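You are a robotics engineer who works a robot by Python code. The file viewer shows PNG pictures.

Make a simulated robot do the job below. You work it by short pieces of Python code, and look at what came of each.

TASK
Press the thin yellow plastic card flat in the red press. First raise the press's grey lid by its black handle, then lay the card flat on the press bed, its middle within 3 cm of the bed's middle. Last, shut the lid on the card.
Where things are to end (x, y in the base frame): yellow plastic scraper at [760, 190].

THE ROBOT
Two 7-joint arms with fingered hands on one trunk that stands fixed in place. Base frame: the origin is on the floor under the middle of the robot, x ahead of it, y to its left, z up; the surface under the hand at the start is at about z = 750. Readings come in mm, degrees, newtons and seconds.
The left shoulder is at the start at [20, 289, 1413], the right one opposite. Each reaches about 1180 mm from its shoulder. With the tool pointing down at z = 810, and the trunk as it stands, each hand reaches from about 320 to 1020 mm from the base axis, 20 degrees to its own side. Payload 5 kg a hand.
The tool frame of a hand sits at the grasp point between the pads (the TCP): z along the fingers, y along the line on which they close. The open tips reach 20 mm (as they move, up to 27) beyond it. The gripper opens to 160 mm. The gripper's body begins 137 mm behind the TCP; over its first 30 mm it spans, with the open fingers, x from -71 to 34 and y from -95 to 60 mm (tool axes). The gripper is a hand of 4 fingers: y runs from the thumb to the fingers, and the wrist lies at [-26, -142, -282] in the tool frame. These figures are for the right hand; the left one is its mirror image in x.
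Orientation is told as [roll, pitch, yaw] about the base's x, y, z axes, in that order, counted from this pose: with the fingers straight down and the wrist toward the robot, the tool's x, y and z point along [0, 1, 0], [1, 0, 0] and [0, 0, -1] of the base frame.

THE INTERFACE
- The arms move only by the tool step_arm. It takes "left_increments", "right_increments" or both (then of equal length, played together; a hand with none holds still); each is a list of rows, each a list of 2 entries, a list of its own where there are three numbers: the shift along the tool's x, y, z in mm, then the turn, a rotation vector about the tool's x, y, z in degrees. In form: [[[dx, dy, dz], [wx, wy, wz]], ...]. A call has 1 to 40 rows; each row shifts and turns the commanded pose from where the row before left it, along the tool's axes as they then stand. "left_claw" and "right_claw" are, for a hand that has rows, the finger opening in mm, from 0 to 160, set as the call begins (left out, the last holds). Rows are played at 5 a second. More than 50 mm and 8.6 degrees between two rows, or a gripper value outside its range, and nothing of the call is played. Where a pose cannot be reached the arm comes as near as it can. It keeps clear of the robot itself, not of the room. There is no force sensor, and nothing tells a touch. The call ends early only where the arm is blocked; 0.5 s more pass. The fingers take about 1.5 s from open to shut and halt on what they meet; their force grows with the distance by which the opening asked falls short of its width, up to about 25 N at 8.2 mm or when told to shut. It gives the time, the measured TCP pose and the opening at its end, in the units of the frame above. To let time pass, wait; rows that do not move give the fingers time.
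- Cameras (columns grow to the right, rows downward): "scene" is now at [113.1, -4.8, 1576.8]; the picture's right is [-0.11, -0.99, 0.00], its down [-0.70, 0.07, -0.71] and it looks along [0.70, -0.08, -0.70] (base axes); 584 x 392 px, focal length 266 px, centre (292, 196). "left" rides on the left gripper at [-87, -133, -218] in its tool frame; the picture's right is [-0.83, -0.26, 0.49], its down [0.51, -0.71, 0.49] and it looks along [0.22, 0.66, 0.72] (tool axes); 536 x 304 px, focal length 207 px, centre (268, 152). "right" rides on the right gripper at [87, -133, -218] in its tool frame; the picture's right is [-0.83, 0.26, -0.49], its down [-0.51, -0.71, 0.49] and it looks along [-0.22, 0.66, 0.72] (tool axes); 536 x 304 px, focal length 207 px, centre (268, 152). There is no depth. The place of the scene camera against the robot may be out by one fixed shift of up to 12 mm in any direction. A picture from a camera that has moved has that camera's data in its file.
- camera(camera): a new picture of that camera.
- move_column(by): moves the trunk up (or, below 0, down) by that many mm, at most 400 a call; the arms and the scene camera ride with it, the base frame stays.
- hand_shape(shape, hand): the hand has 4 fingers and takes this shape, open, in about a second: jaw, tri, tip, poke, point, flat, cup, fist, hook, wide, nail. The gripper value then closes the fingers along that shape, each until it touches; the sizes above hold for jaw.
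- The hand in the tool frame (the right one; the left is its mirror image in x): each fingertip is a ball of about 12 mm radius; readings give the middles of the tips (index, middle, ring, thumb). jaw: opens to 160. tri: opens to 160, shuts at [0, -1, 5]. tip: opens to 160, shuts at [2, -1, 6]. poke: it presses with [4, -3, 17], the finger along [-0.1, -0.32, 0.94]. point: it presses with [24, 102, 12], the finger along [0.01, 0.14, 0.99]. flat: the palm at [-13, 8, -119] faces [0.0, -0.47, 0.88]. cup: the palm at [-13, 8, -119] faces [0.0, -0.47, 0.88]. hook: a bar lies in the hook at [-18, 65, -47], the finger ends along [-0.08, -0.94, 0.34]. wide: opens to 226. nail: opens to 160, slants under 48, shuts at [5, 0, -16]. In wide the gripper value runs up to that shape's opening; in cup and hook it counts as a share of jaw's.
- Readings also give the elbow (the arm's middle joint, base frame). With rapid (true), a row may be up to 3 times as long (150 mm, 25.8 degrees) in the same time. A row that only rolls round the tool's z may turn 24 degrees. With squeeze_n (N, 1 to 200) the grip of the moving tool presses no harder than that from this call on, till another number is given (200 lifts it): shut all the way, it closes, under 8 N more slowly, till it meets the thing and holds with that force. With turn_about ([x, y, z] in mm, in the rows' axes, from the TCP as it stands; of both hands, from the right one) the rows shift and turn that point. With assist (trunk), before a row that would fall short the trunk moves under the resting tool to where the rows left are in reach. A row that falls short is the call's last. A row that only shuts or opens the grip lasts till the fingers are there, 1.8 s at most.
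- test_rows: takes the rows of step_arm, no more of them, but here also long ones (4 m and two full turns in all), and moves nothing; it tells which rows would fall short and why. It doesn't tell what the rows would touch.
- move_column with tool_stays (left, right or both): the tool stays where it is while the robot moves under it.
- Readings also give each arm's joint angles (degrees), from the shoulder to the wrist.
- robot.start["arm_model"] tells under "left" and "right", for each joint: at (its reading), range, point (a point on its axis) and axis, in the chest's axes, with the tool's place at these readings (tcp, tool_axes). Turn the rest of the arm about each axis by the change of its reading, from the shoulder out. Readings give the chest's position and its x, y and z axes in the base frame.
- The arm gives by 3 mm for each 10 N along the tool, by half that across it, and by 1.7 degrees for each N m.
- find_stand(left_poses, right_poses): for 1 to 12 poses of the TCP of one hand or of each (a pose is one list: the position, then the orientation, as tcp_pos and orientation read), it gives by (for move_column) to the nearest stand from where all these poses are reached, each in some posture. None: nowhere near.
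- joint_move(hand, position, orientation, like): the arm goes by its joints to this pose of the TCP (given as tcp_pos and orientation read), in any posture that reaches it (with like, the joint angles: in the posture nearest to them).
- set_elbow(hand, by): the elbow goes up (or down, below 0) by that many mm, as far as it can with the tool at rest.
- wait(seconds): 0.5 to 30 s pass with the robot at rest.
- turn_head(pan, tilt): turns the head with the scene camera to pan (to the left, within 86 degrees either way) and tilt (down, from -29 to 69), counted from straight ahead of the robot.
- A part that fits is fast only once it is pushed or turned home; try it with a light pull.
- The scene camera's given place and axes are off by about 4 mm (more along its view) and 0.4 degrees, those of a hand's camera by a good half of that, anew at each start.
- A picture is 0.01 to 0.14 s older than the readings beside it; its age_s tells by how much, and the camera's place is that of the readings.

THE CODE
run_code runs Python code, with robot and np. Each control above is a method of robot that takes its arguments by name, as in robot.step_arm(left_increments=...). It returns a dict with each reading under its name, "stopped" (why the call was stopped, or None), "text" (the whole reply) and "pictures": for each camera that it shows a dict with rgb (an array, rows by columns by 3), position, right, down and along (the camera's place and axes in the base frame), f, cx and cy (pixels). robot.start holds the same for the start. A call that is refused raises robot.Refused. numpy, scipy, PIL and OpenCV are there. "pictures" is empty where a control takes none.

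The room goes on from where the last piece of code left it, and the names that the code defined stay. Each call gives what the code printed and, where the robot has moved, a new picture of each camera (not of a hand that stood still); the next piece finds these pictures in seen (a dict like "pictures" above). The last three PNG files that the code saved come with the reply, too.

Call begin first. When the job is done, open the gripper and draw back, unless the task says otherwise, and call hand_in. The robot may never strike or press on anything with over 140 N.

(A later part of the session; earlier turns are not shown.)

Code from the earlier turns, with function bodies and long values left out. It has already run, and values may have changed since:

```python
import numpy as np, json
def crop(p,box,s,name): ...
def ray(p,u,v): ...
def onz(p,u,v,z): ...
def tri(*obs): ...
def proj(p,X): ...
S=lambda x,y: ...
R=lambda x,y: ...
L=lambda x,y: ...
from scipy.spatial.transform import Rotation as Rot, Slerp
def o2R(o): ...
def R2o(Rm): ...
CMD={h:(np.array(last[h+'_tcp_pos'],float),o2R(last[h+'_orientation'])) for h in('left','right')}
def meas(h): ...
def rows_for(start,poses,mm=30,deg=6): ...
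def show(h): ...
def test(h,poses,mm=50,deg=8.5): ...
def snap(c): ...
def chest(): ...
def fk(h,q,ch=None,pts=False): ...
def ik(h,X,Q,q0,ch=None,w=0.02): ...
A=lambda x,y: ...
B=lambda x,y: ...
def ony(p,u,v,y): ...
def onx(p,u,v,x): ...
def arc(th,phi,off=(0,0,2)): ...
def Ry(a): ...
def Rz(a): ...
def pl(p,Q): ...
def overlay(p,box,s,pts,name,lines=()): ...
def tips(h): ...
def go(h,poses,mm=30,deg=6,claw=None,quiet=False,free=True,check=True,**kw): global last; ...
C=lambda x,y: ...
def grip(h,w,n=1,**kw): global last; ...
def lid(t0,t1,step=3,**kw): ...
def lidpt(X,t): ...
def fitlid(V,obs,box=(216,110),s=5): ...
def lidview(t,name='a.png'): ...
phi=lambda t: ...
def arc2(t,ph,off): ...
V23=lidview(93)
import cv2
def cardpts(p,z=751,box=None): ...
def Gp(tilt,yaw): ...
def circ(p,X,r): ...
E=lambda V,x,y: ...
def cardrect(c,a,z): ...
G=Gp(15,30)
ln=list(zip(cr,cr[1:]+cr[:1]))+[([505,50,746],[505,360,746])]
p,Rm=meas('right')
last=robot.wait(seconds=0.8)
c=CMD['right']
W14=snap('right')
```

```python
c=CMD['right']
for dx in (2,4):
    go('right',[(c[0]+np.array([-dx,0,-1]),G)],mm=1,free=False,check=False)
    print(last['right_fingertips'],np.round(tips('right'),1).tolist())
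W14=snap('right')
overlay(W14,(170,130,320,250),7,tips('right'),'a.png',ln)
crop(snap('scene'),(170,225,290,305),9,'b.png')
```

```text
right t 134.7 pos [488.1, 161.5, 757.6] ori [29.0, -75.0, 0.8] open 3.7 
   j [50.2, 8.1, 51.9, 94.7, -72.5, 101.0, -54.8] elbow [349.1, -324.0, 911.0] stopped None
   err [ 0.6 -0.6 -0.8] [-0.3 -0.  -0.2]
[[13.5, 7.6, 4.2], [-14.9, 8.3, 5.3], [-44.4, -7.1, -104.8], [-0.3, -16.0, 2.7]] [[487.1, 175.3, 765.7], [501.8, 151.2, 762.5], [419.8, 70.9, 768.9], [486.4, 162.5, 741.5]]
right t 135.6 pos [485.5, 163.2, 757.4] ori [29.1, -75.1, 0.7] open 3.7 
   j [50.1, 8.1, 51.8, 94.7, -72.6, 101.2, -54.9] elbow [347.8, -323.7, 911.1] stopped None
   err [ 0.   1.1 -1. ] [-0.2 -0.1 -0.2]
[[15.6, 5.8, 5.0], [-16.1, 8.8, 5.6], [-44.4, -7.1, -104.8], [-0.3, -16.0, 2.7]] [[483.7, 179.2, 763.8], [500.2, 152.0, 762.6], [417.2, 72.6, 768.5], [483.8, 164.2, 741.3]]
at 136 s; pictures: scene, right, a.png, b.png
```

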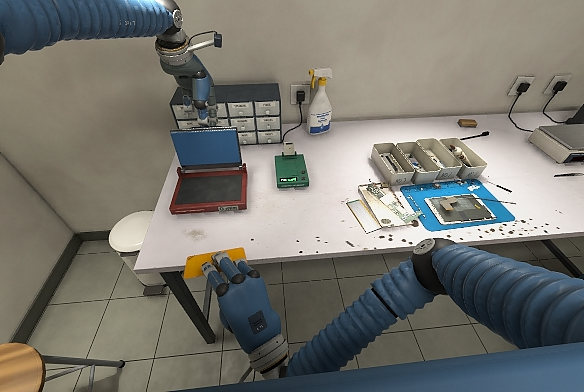

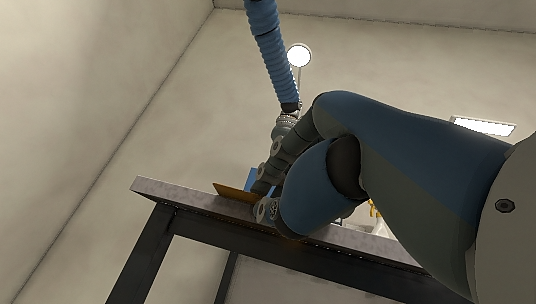

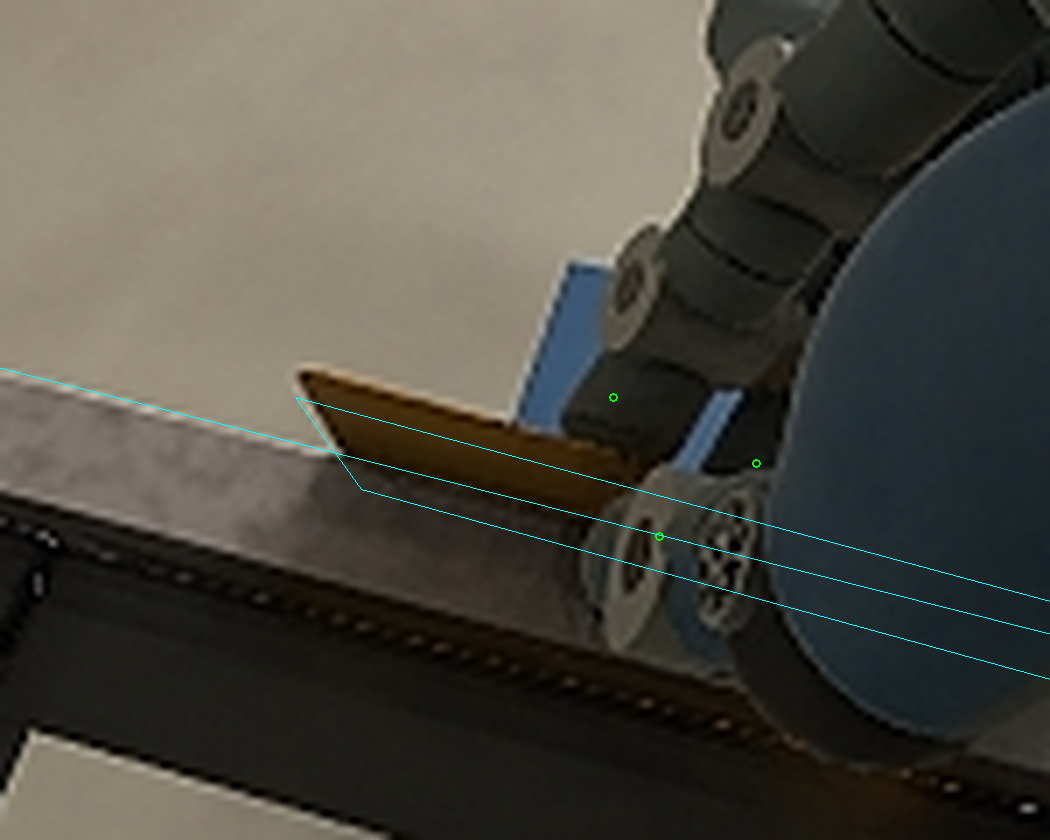

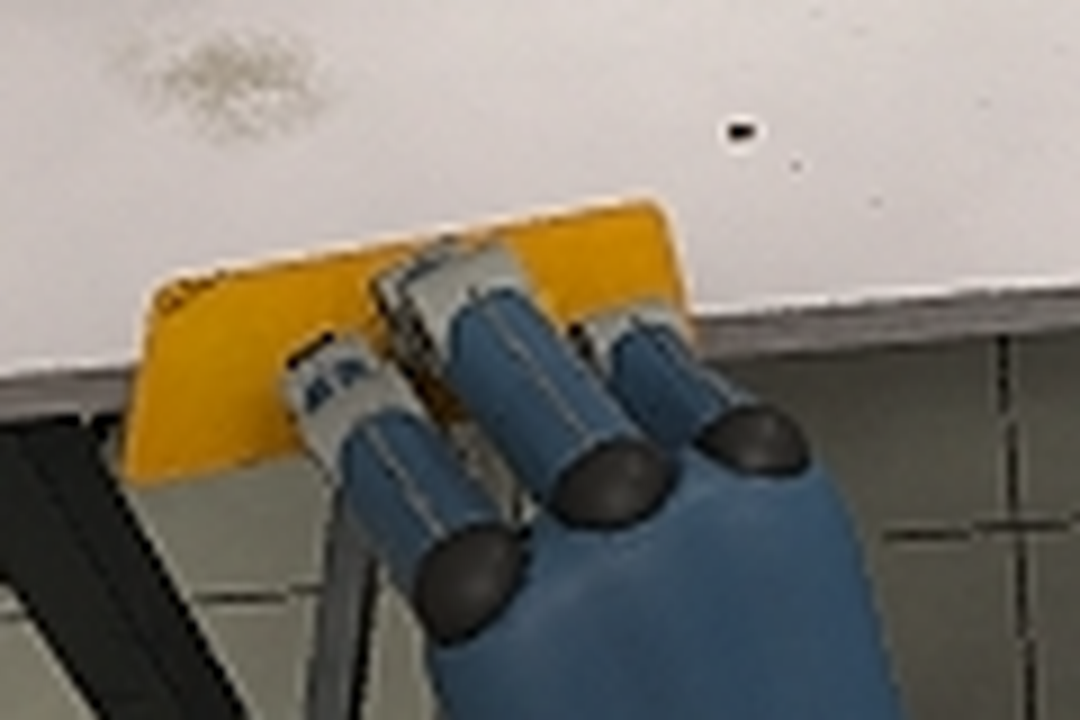

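```python
c=CMD['right']
go('right',[(c[0]+np.array([0,0,12]),G),(c[0]+np.array([4,0,26]),G)],mm=2.5,free=False)
print(last['right_fingertips'])
W15=snap('right')
crop(W15,(170,130,320,250),7,'a.png')
crop(snap('scene'),(170,215,290,295),9,'b.png')
```

```text
right t 138.3 pos [490.0, 162.8, 783.1] ori [29.2, -75.0, 0.6] open 0.2 
   j [52.0, 9.1, 53.1, 98.8, -72.0, 100.4, -57.3] elbow [360.7, -336.2, 920.3] stopped None
   err [ 0.5  0.7 -1.3] [-0.2 -0.  -0.2]
[[14.6, 5.7, 6.3], [-15.3, 6.9, 5.8], [-44.4, -7.1, -104.8], [0.4, -15.2, 5.1]]
at 138 s; pictures: scene, right, a.png, b.png
```

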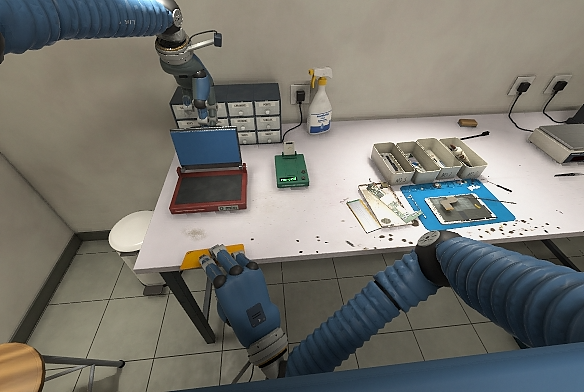

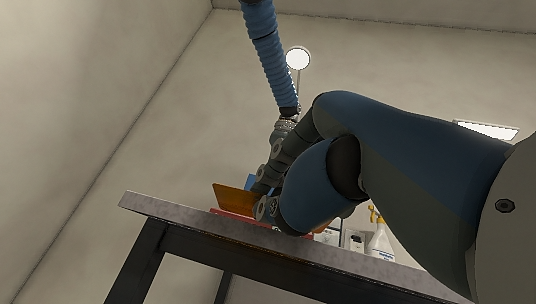

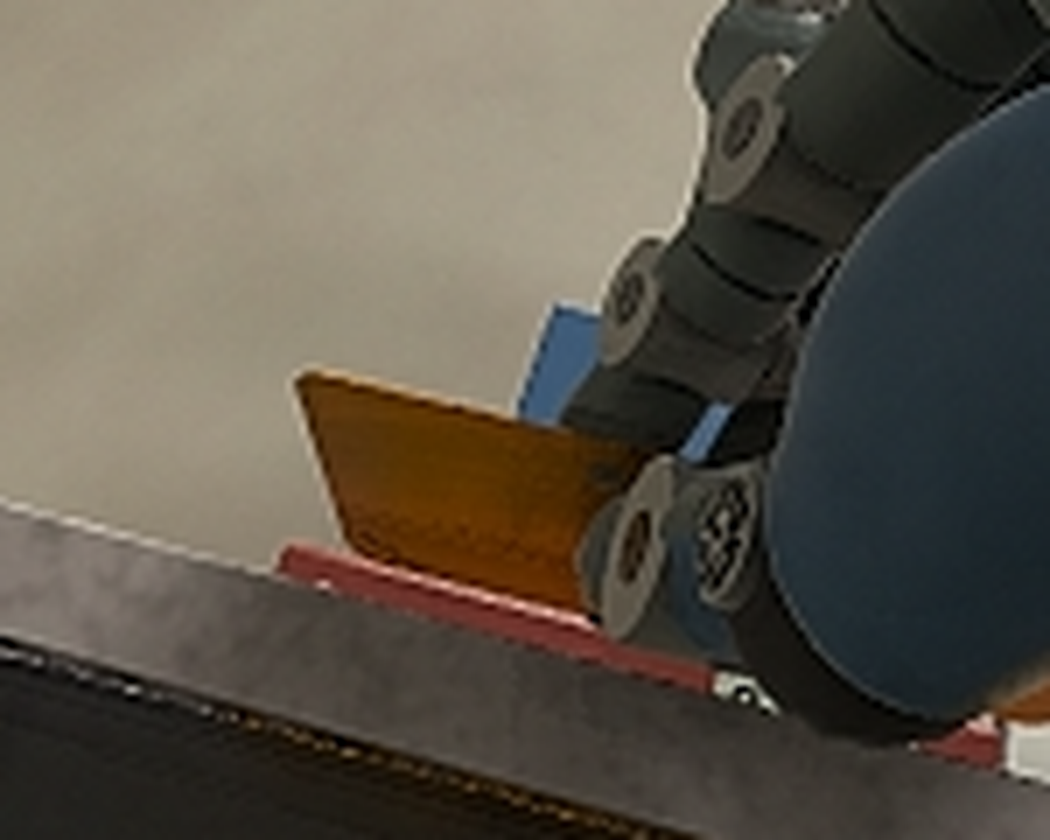

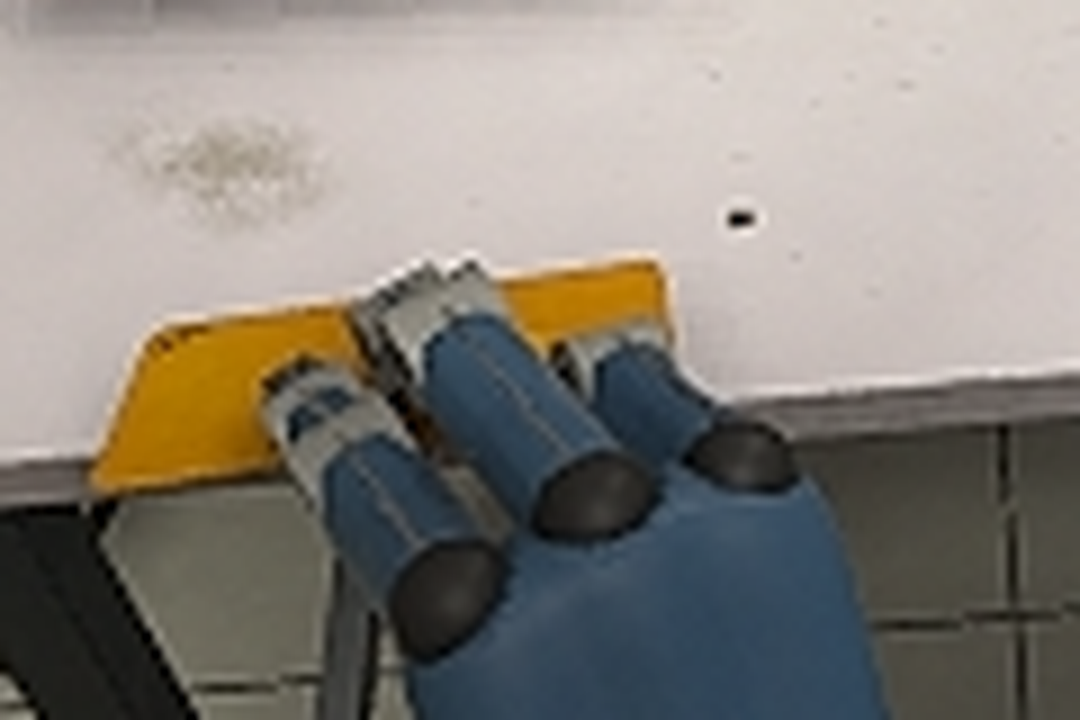

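```python
pathc=[([505,165,815],Gp(20,29)),([560,175,850],Gp(33,27)),([690,192,865],Gp(35,25))]
go('right',pathc,mm=12,deg=2.5,free=False)
print(last['right_fingertips']);show('left')
W16=snap('right');S16=snap('scene');V24=snap('left')
crop(W16,(170,130,320,250),7,'a.png')
crop(S16,(150,150,270,250),9,'b.png')
```

```text
right t 143.0 pos [691.7, 191.3, 863.6] ori [25.4, -54.9, -0.2] open 0.2 
   j [65.7, 11.7, 72.5, 101.1, -37.0, 79.2, -58.8] elbow [422.9, -346.8, 1020.0] stopped None
   err [ 1.7 -0.7 -1.4] [0.2 0.1 0.1]
[[14.2, 5.7, 6.2], [-15.3, 6.9, 5.8], [-44.4, -7.1, -104.8], [0.4, -15.2, 5.1]]
left t 143.0 pos [901.3, 193.2, 925.0] ori [0.0, 18.6, -0.2] open 9.3 
   j [105.3, 10.3, 49.4, 41.4, 121.0, 61.2, -155.9] elbow [455.0, 342.3, 1304.7] stopped None
at 143 s; pictures: scene, right, a.png, b.png
```

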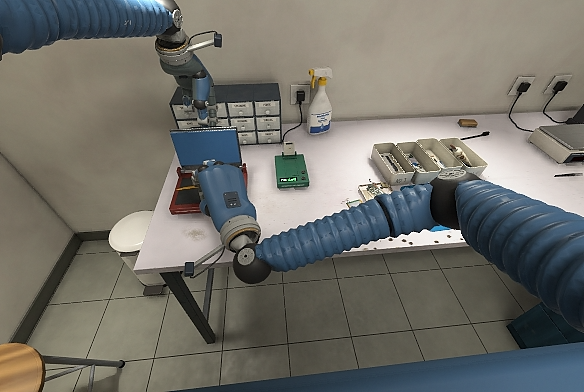

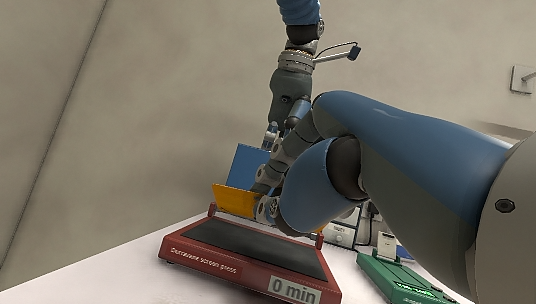

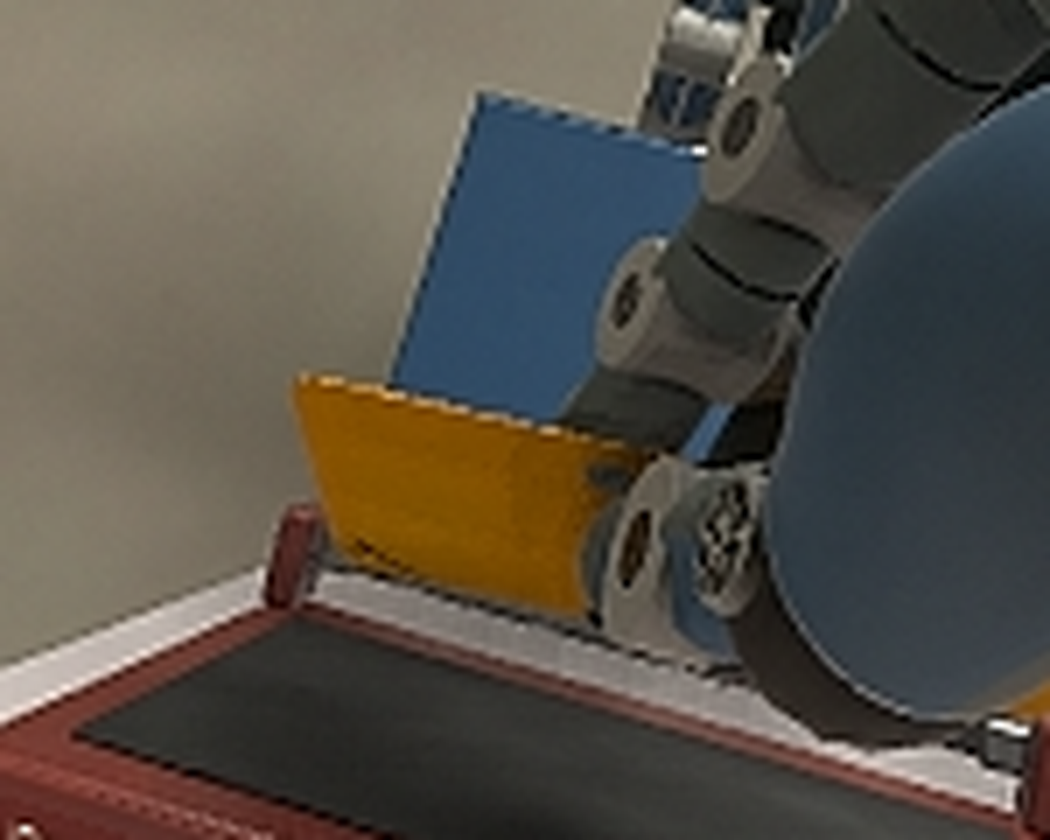

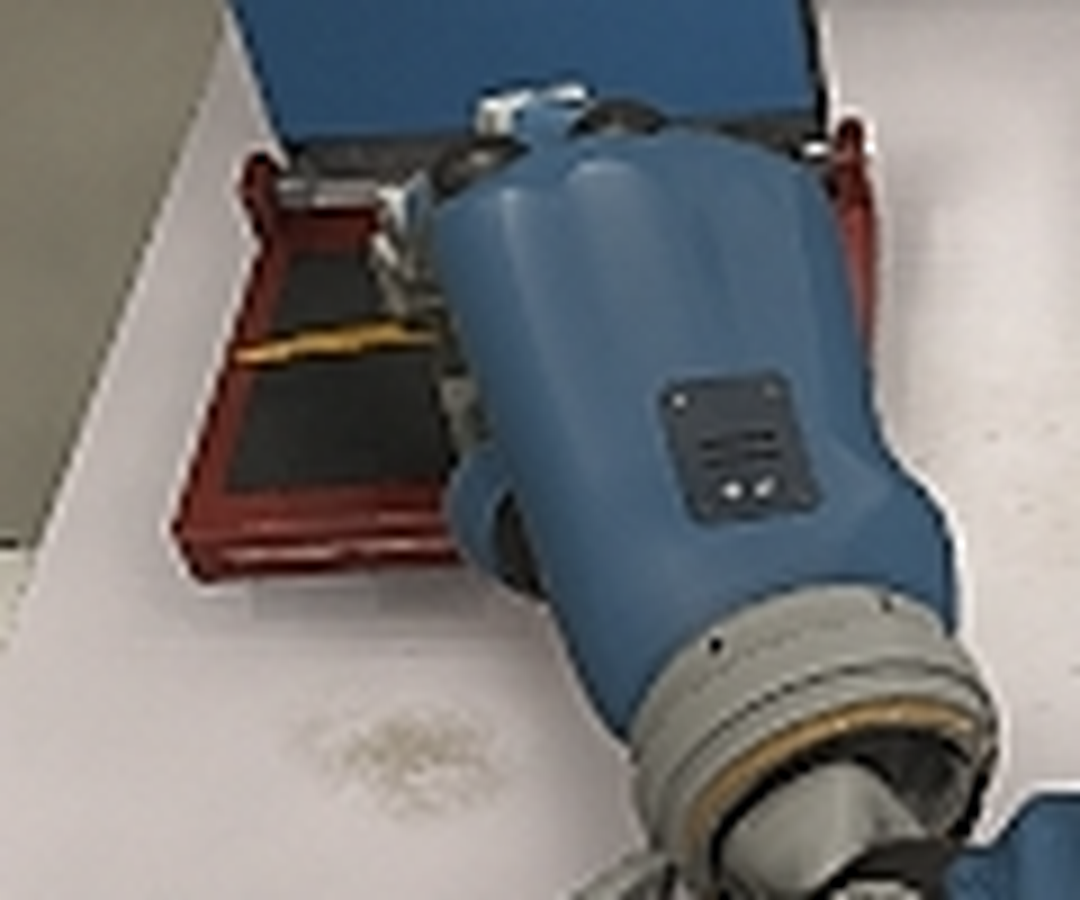

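```python
V24a=V24
go('right',[([745,194,852],Gp(34,25))],mm=10,deg=2.5)
last=robot.wait(seconds=0.5);show('right')
W17=snap('right');S17=snap('scene');V25=snap('left')
crop(W17,(170,150,370,290),6,'a.png')
crop(V25,(236,184,436,304),6,'b.png')
crop(V23,(236,184,436,304),6,'c.png')
```

```text
right t 144.9 pos [745.5, 194.7, 852.6] ori [24.8, -56.1, 0.2] open 0.2 
   j [66.7, 10.2, 72.5, 92.6, -37.8, 73.7, -54.8] elbow [424.6, -336.7, 1024.5] stopped None
   err [0.5 0.7 0.6] [-0.1 -0.1  0. ]
right t 145.4 pos [745.5, 194.6, 852.3] ori [24.8, -56.1, 0.2] open 0.2 
   j [66.7, 10.2, 72.5, 92.6, -37.8, 73.8, -54.8] elbow [424.6, -336.7, 1024.5] stopped None
at 145 s; pictures: scene, right, a.png, b.png, c.png
```

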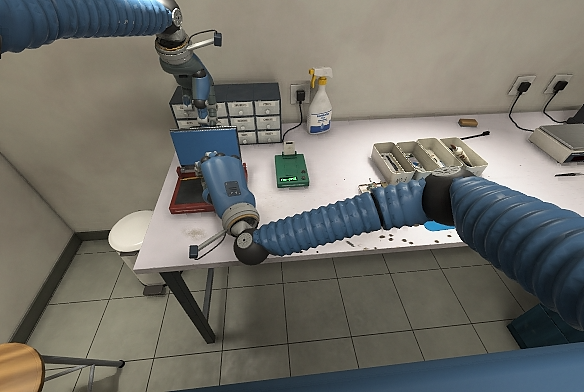

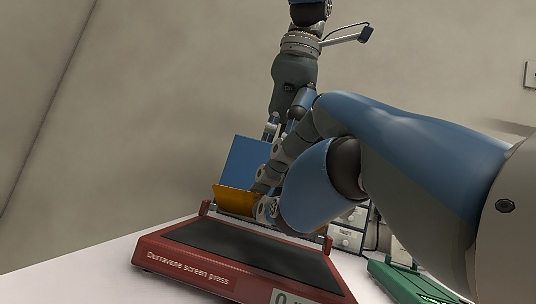

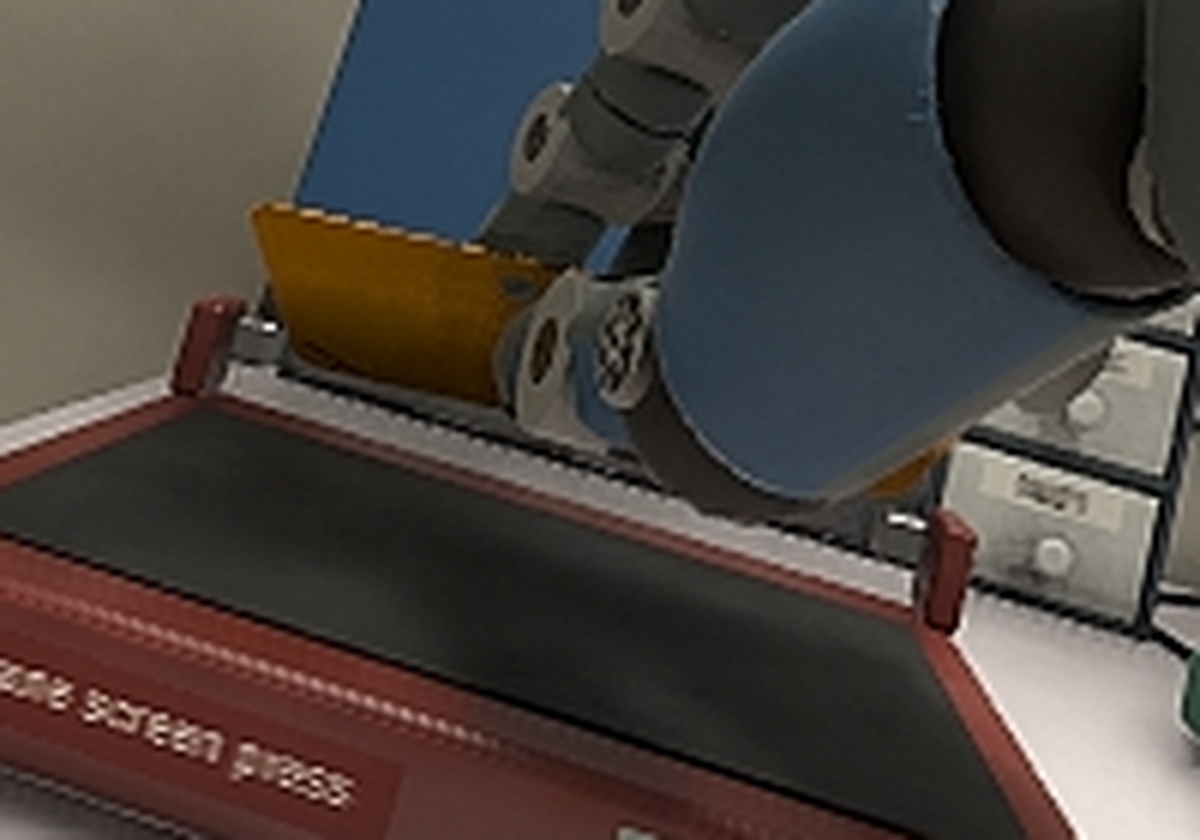

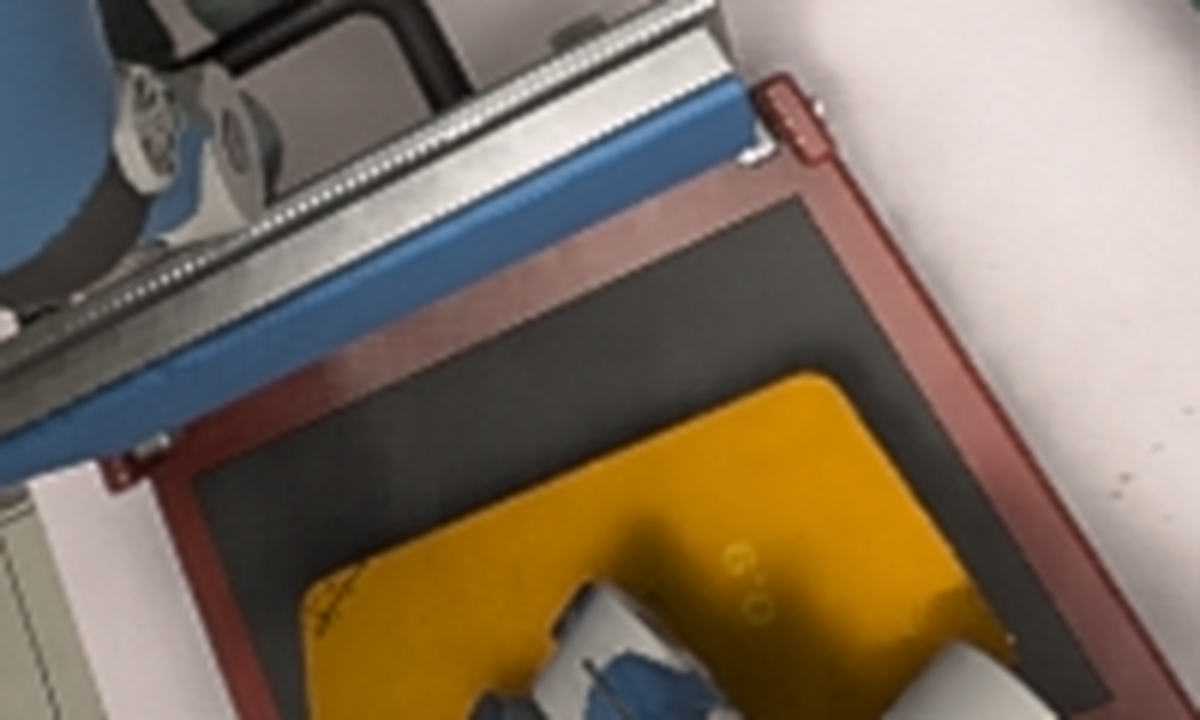

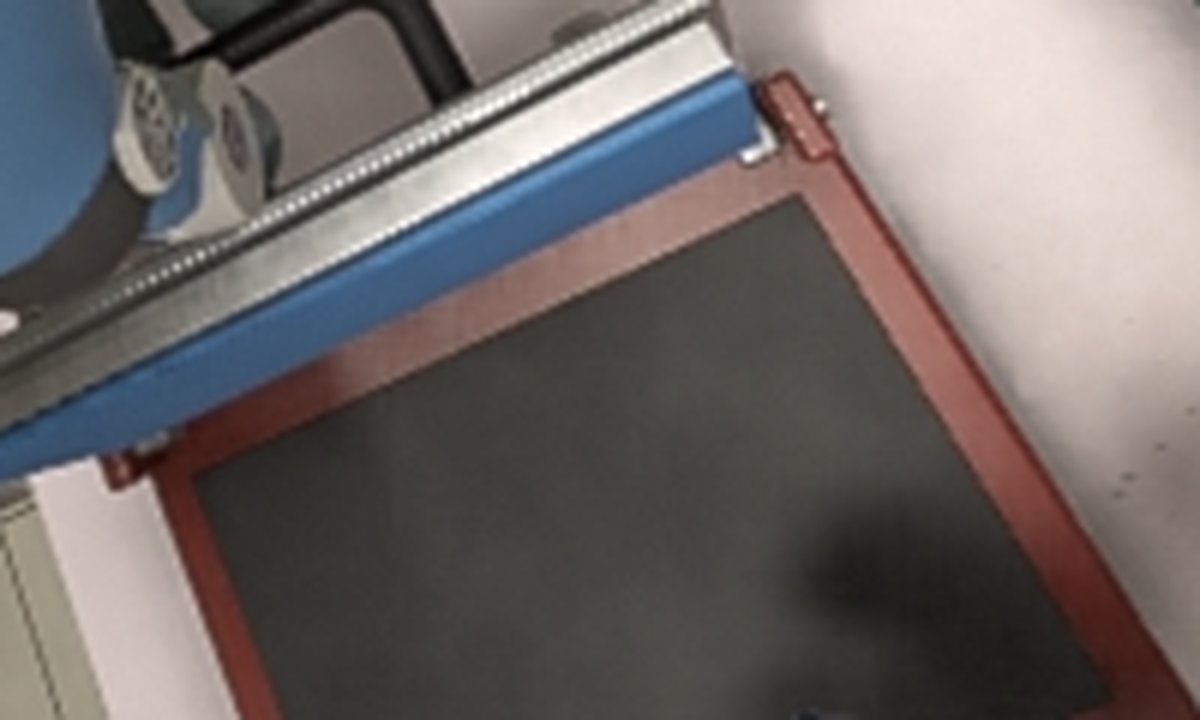

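```python
Wf=lambda x,y:(W17,170+x/6,150+y/6)
Vf=lambda x,y:(V25,236+x/6,184+y/6)
print('bed BL',tri(Wf(203,402),Vf(192,478)))
print('bed BR',tri(Wf(916,627),Vf(801,196)))
print('bed by left',[onz(*Vf(*q),785).round(1) for q in((192,478),(801,196),(1114,697))])
print('card far L',tri(Wf(297,362),Vf(297,590)))
print('card far R',tri(Wf(910,503),Vf(820,362)))
print(np.round(tips('right'),1))
```

```text
bed BL (array([825.8, 294.8, 781.2]), [0.1, 0.1])
bed BR (array([824.8,  94.3, 780.7]), [0.3, 0.3])
bed by left [array([826. , 292.8, 785. ]), array([825.1,  94.7, 785. ]), array([702.2,  94.8, 785. ])]
card far L (array([791.1, 264.4, 806.3]), [0.9, 0.9])
card far R (array([792. , 111.3, 815.9]), [1.2, 1.2])
[[748.4 210.7 857.6]
 [759.1 183.2 851.5]
 [678.3 110.1 889.1]
 [740.7 197.1 837.2]]
at 145 s; pictures: none, as the robot has not moved
```

```python
def Rx(a): return Rot.from_euler('x',a,degrees=True).as_matrix()
p,Rm=meas('right');Gl=Rx(3.6)@Rm
pl0=p+np.array([8,2,-25.])
go('right',[(p+np.array([8,2,-10.]),Gl),(pl0,Gl)],mm=4,deg=1.5)
last=robot.wait(seconds=0.5);show('right')
W18=snap('right');V26=snap('left')
crop(W18,(170,150,370,290),6,'a.png')
crop(V26,(236,184,436,304),6,'b.png')
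```

```text
right t 147.3 pos [754.2, 196.4, 827.6] ori [30.7, -56.1, -4.8] open 0.2 
   j [63.6, 9.1, 72.4, 87.4, -42.1, 72.5, -48.7] elbow [415.0, -325.2, 1006.1] stopped None
   err [ 0.7 -0.2  0.3] [-0.3 -0.1 -0.1]
right t 147.8 pos [754.2, 196.3, 827.6] ori [30.7, -56.1, -4.8] open 0.2 
   j [63.6, 9.1, 72.5, 87.4, -42.2, 72.4, -48.7] elbow [415.0, -325.2, 1006.1] stopped None
at 148 s; pictures: scene, right, a.png, b.png
```

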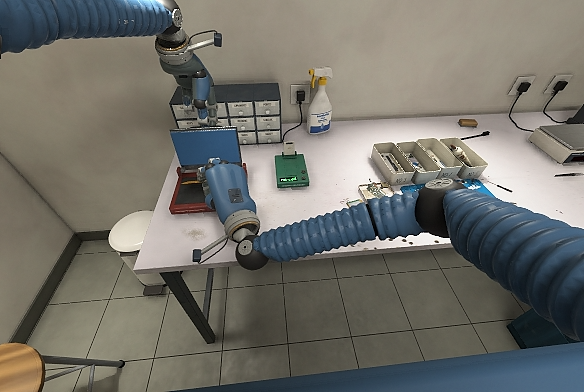

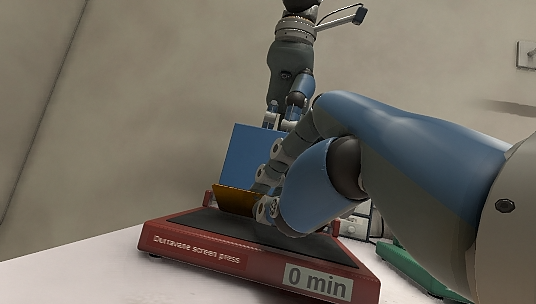

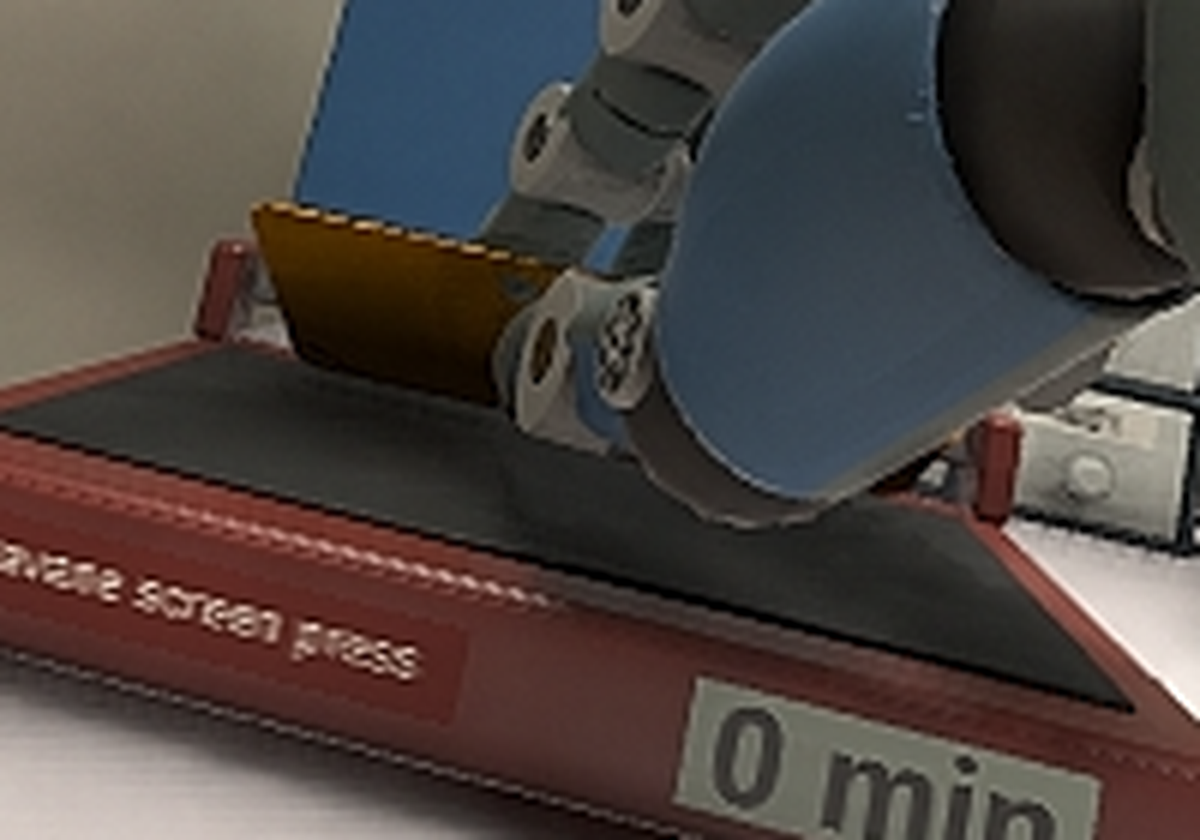

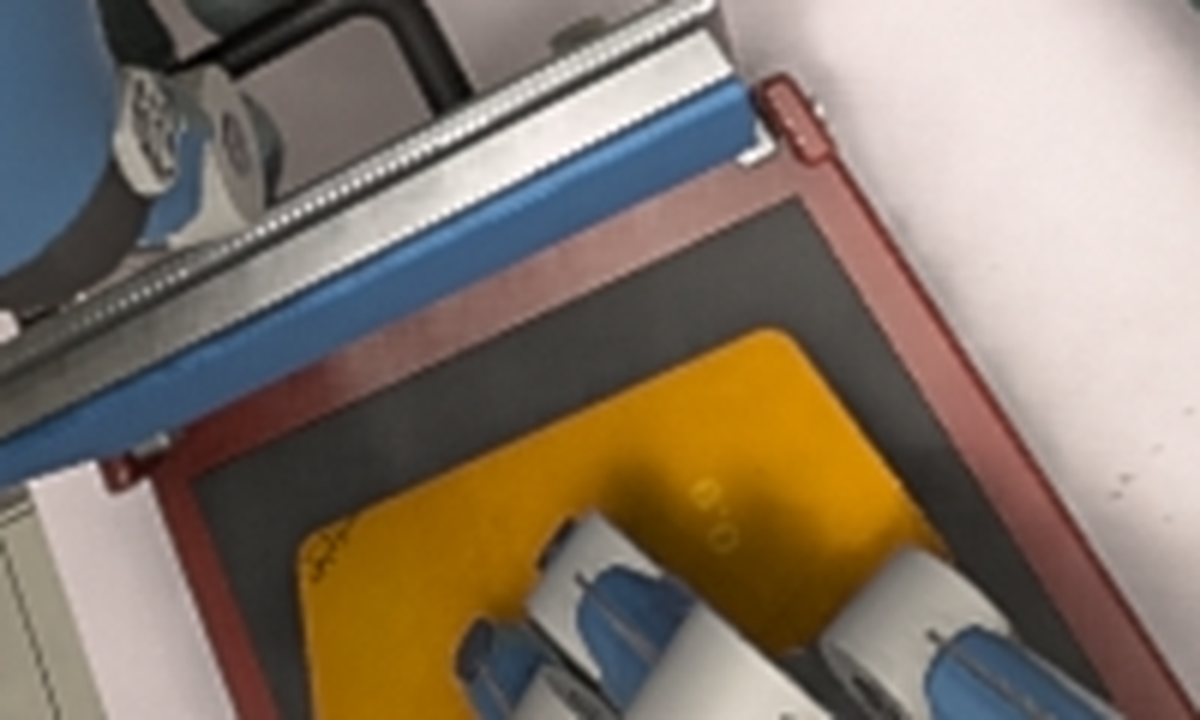

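```python
p,Rm=meas('right')
go('right',[(p+np.array([0,0,-5.5]),Rm)],mm=1.5)
grip('right',12,4)
W19=snap('right');V27=snap('left')
crop(W19,(170,150,370,290),6,'a.png')
crop(V27,(236,184,436,304),6,'b.png')
```

```text
right t 149.1 pos [752.6, 197.3, 821.7] ori [30.9, -56.2, -4.9] open 0.2 
   j [63.3, 8.9, 72.2, 86.7, -42.6, 72.3, -48.1] elbow [414.3, -326.6, 1001.4] stopped None
   err [-1.6  1.  -0.4] [ 0.1 -0.1  0.1]
right t 151.0 pos [752.7, 197.2, 821.4] ori [30.7, -56.1, -4.8] open 14.4 
   j [63.3, 8.9, 72.2, 86.7, -42.5, 72.3, -48.2] elbow [414.3, -326.6, 1001.4] stopped None
[[15.9, 18.6, 6.9], [-15.3, 17.9, 5.5], [-45.0, -10.9, -87.4], [0.4, -22.2, 5.1]]
at 151 s; pictures: scene, right, a.png, b.png
```

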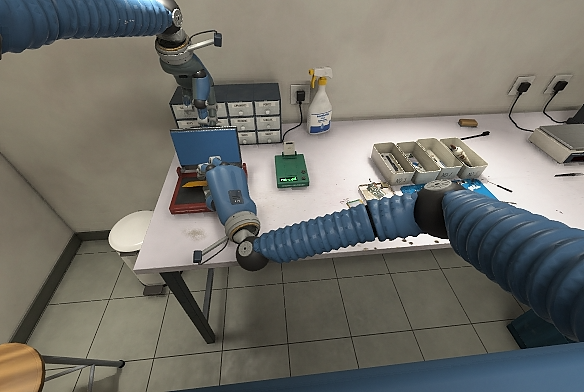

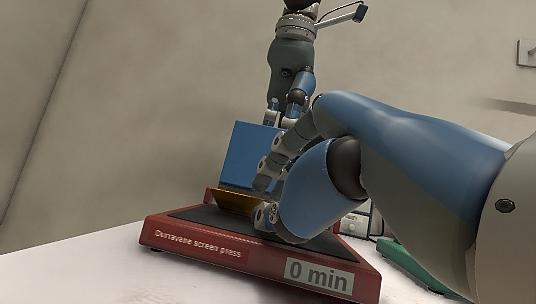

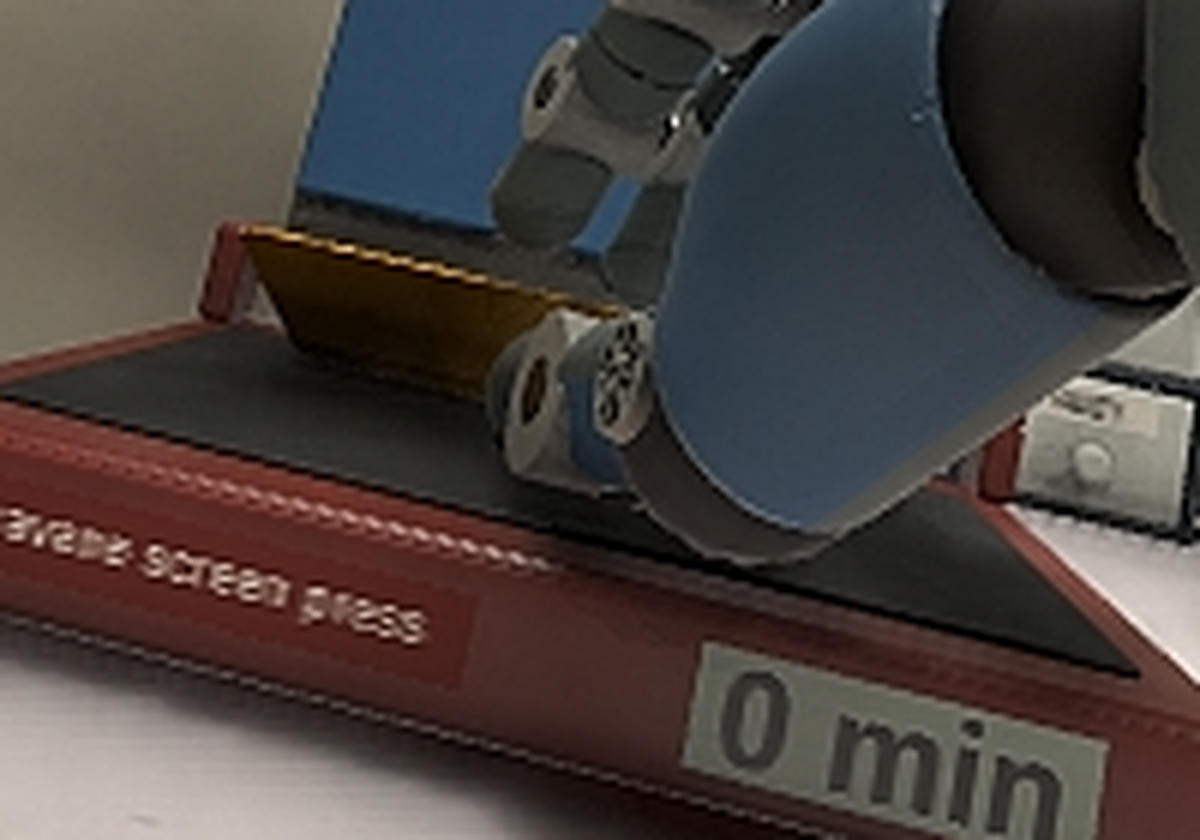

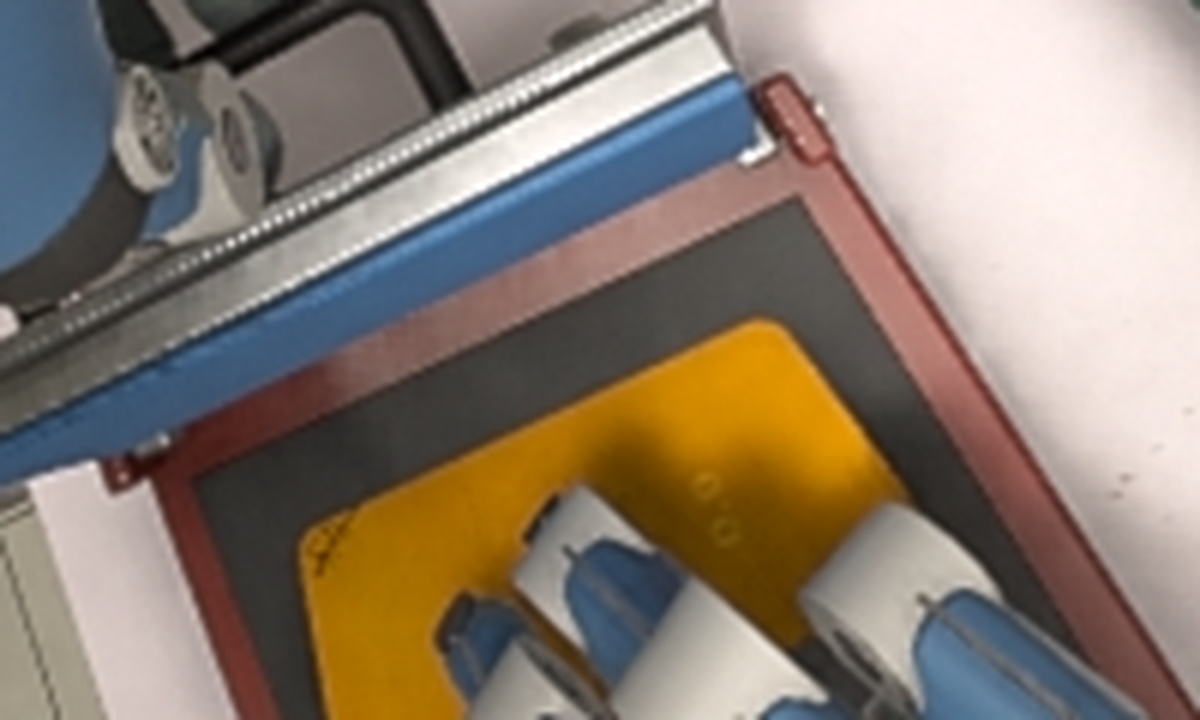

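```python
p,Rm=meas('right')
def cardfar(V):
    hsv=cv2.cvtColor(V['rgb'],cv2.COLOR_RGB2HSV)
    m=((hsv[...,0]>12)&(hsv[...,0]<30)&(hsv[...,1]>150)&(hsv[...,2]>70))
    vv,uu=np.nonzero(m);X=np.array([onz(V,u+.5,v+.5,783) for u,v in zip(uu,vv)])
    print('far x',np.percentile(X[:,0],99.5).round(1),'y',X[:,1].min().round(1),X[:,1].max().round(1))
cardfar(V27)
for dx in (8,16,24):
    go('right',[(p+np.array([-dx,0,0.5]),Rm)],mm=2,free=False,quiet=True)
    V28=snap('left');cardfar(V28)
show('right')
W20=snap('right')
crop(W20,(170,150,370,290),6,'a.png')
crop(V28,(236,184,436,304),6,'b.png')
```

```text
far x 802.5 y 111.1 281.5
far x 802.9 y 110.1 281.4
far x 803.3 y 109.6 281.5
far x 808.9 y 111.2 276.2
right t 155.6 pos [729.3, 197.7, 819.7] ori [30.7, -56.1, -4.8] open 12.8 
   j [62.8, 9.1, 71.3, 89.9, -42.7, 75.3, -49.6] elbow [413.4, -328.6, 998.7] stopped None
at 156 s; pictures: scene, right, a.png, b.png
```

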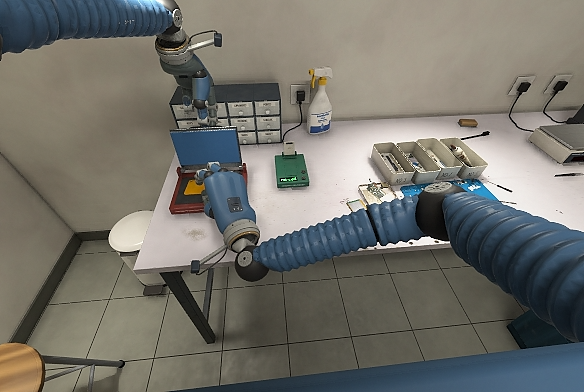

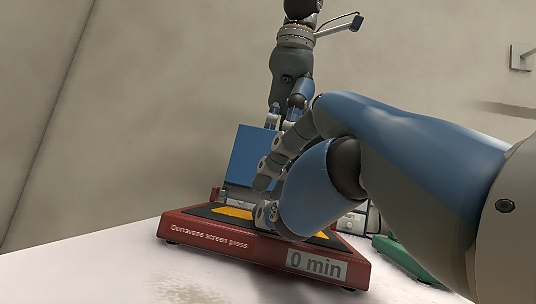

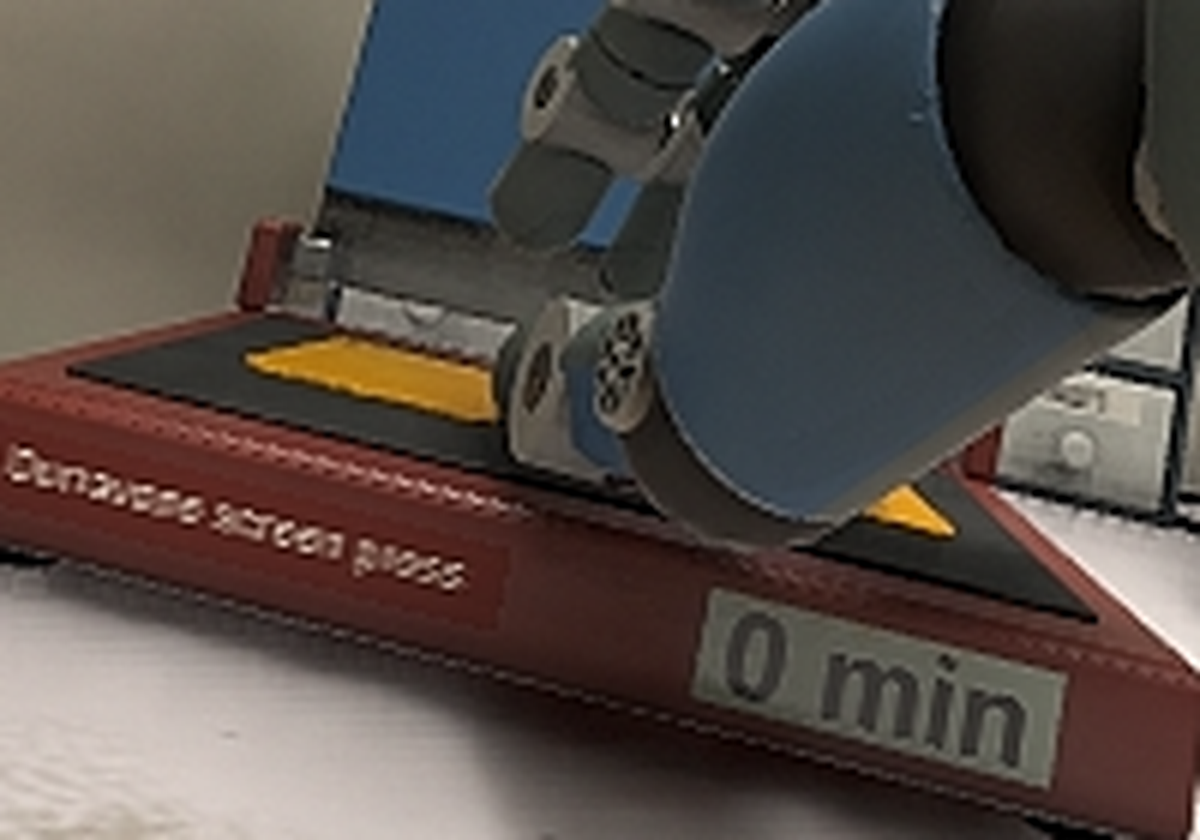

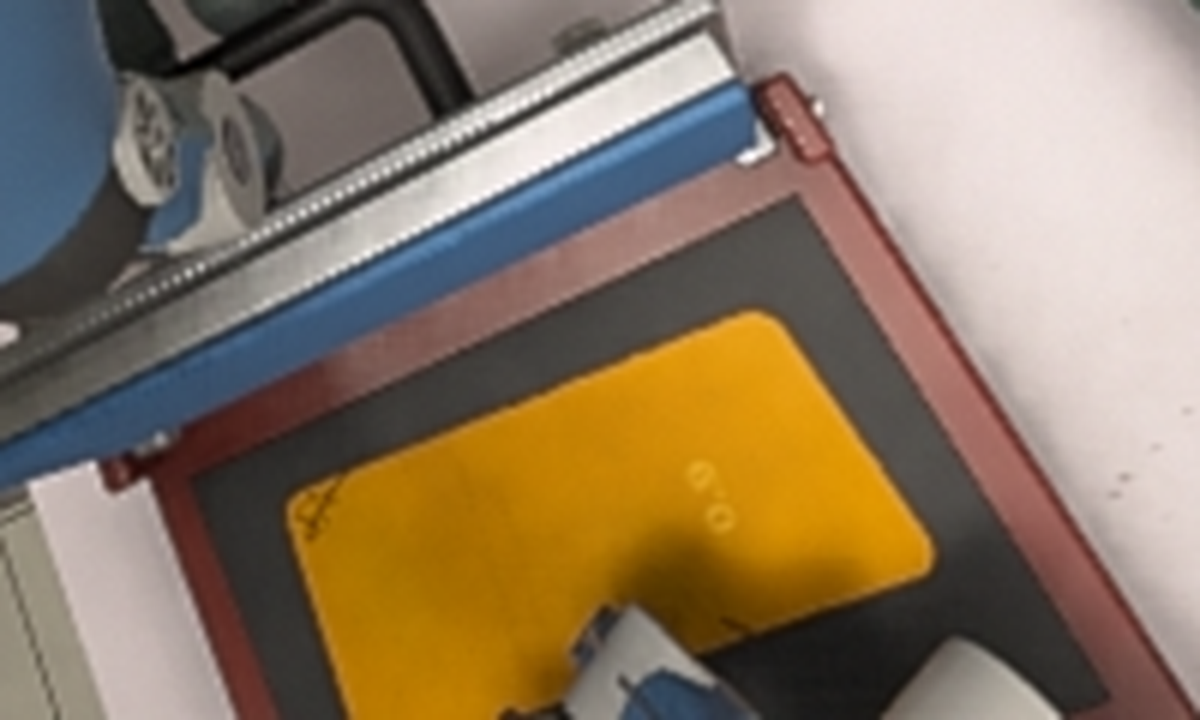

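```python
p,Rm=meas('right')
go('right',[(p+np.array([-15,0,12]),Rm),(p+np.array([-50,-20,70]),Gp(40,25))],mm=8,deg=3)
go('right',[([660,0,960],Gp(52,20)),([680,-200,1020],o2R([0,-25,5]))],mm=25,deg=4)
V29=snap('left');S29=snap('scene');show('left');print(last['left_fingertips'])
_=cardpts(V29,783);_=cardpts(S29,783)
crop(S29,(160,160,260,225),10,'a.png')
crop(V29,(236,184,436,304),6,'b.png')
```

```text
right t 158.7 pos [678.4, 176.2, 891.2] ori [25.2, -49.9, -0.1] open 12.8 
   j [68.5, 14.6, 75.2, 108.7, -29.0, 80.1, -62.7] elbow [427.1, -368.7, 1040.0] stopped None
   err [-0.9 -1.5  1.5] [0.1 0.1 0.1]
right t 163.8 pos [677.7, -199.7, 1020.9] ori [0.1, -24.9, 4.7] open 12.8 
   j [100.0, 55.8, 82.4, 133.5, 32.4, 72.9, -95.3] elbow [295.3, -641.3, 1241.8] stopped None
   err [-2.3  0.3  0.9] [ 0.1  0.1 -0.3]
left t 163.8 pos [899.9, 191.9, 925.7] ori [0.0, 18.6, -0.4] open 8.5 
   j [106.2, 10.2, 49.0, 41.2, 122.0, 61.9, -156.5] elbow [455.0, 342.7, 1302.5] stopped None
[[-15.2, 16.8, 6.5], [14.9, 16.8, 6.8], [45.3, -11.9, -87.0], [1.3, -19.4, 4.6]]
card [770.7 195.1] [164.8  71.5] 88.3 x 733.4 808.1 y 113.5 278.1
card [777.3 183.4] [163.4  72.6] 87.8 x 739.1 815.2 y 102.9 265.9
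at 164 s; pictures: scene, right, a.png, b.png
```

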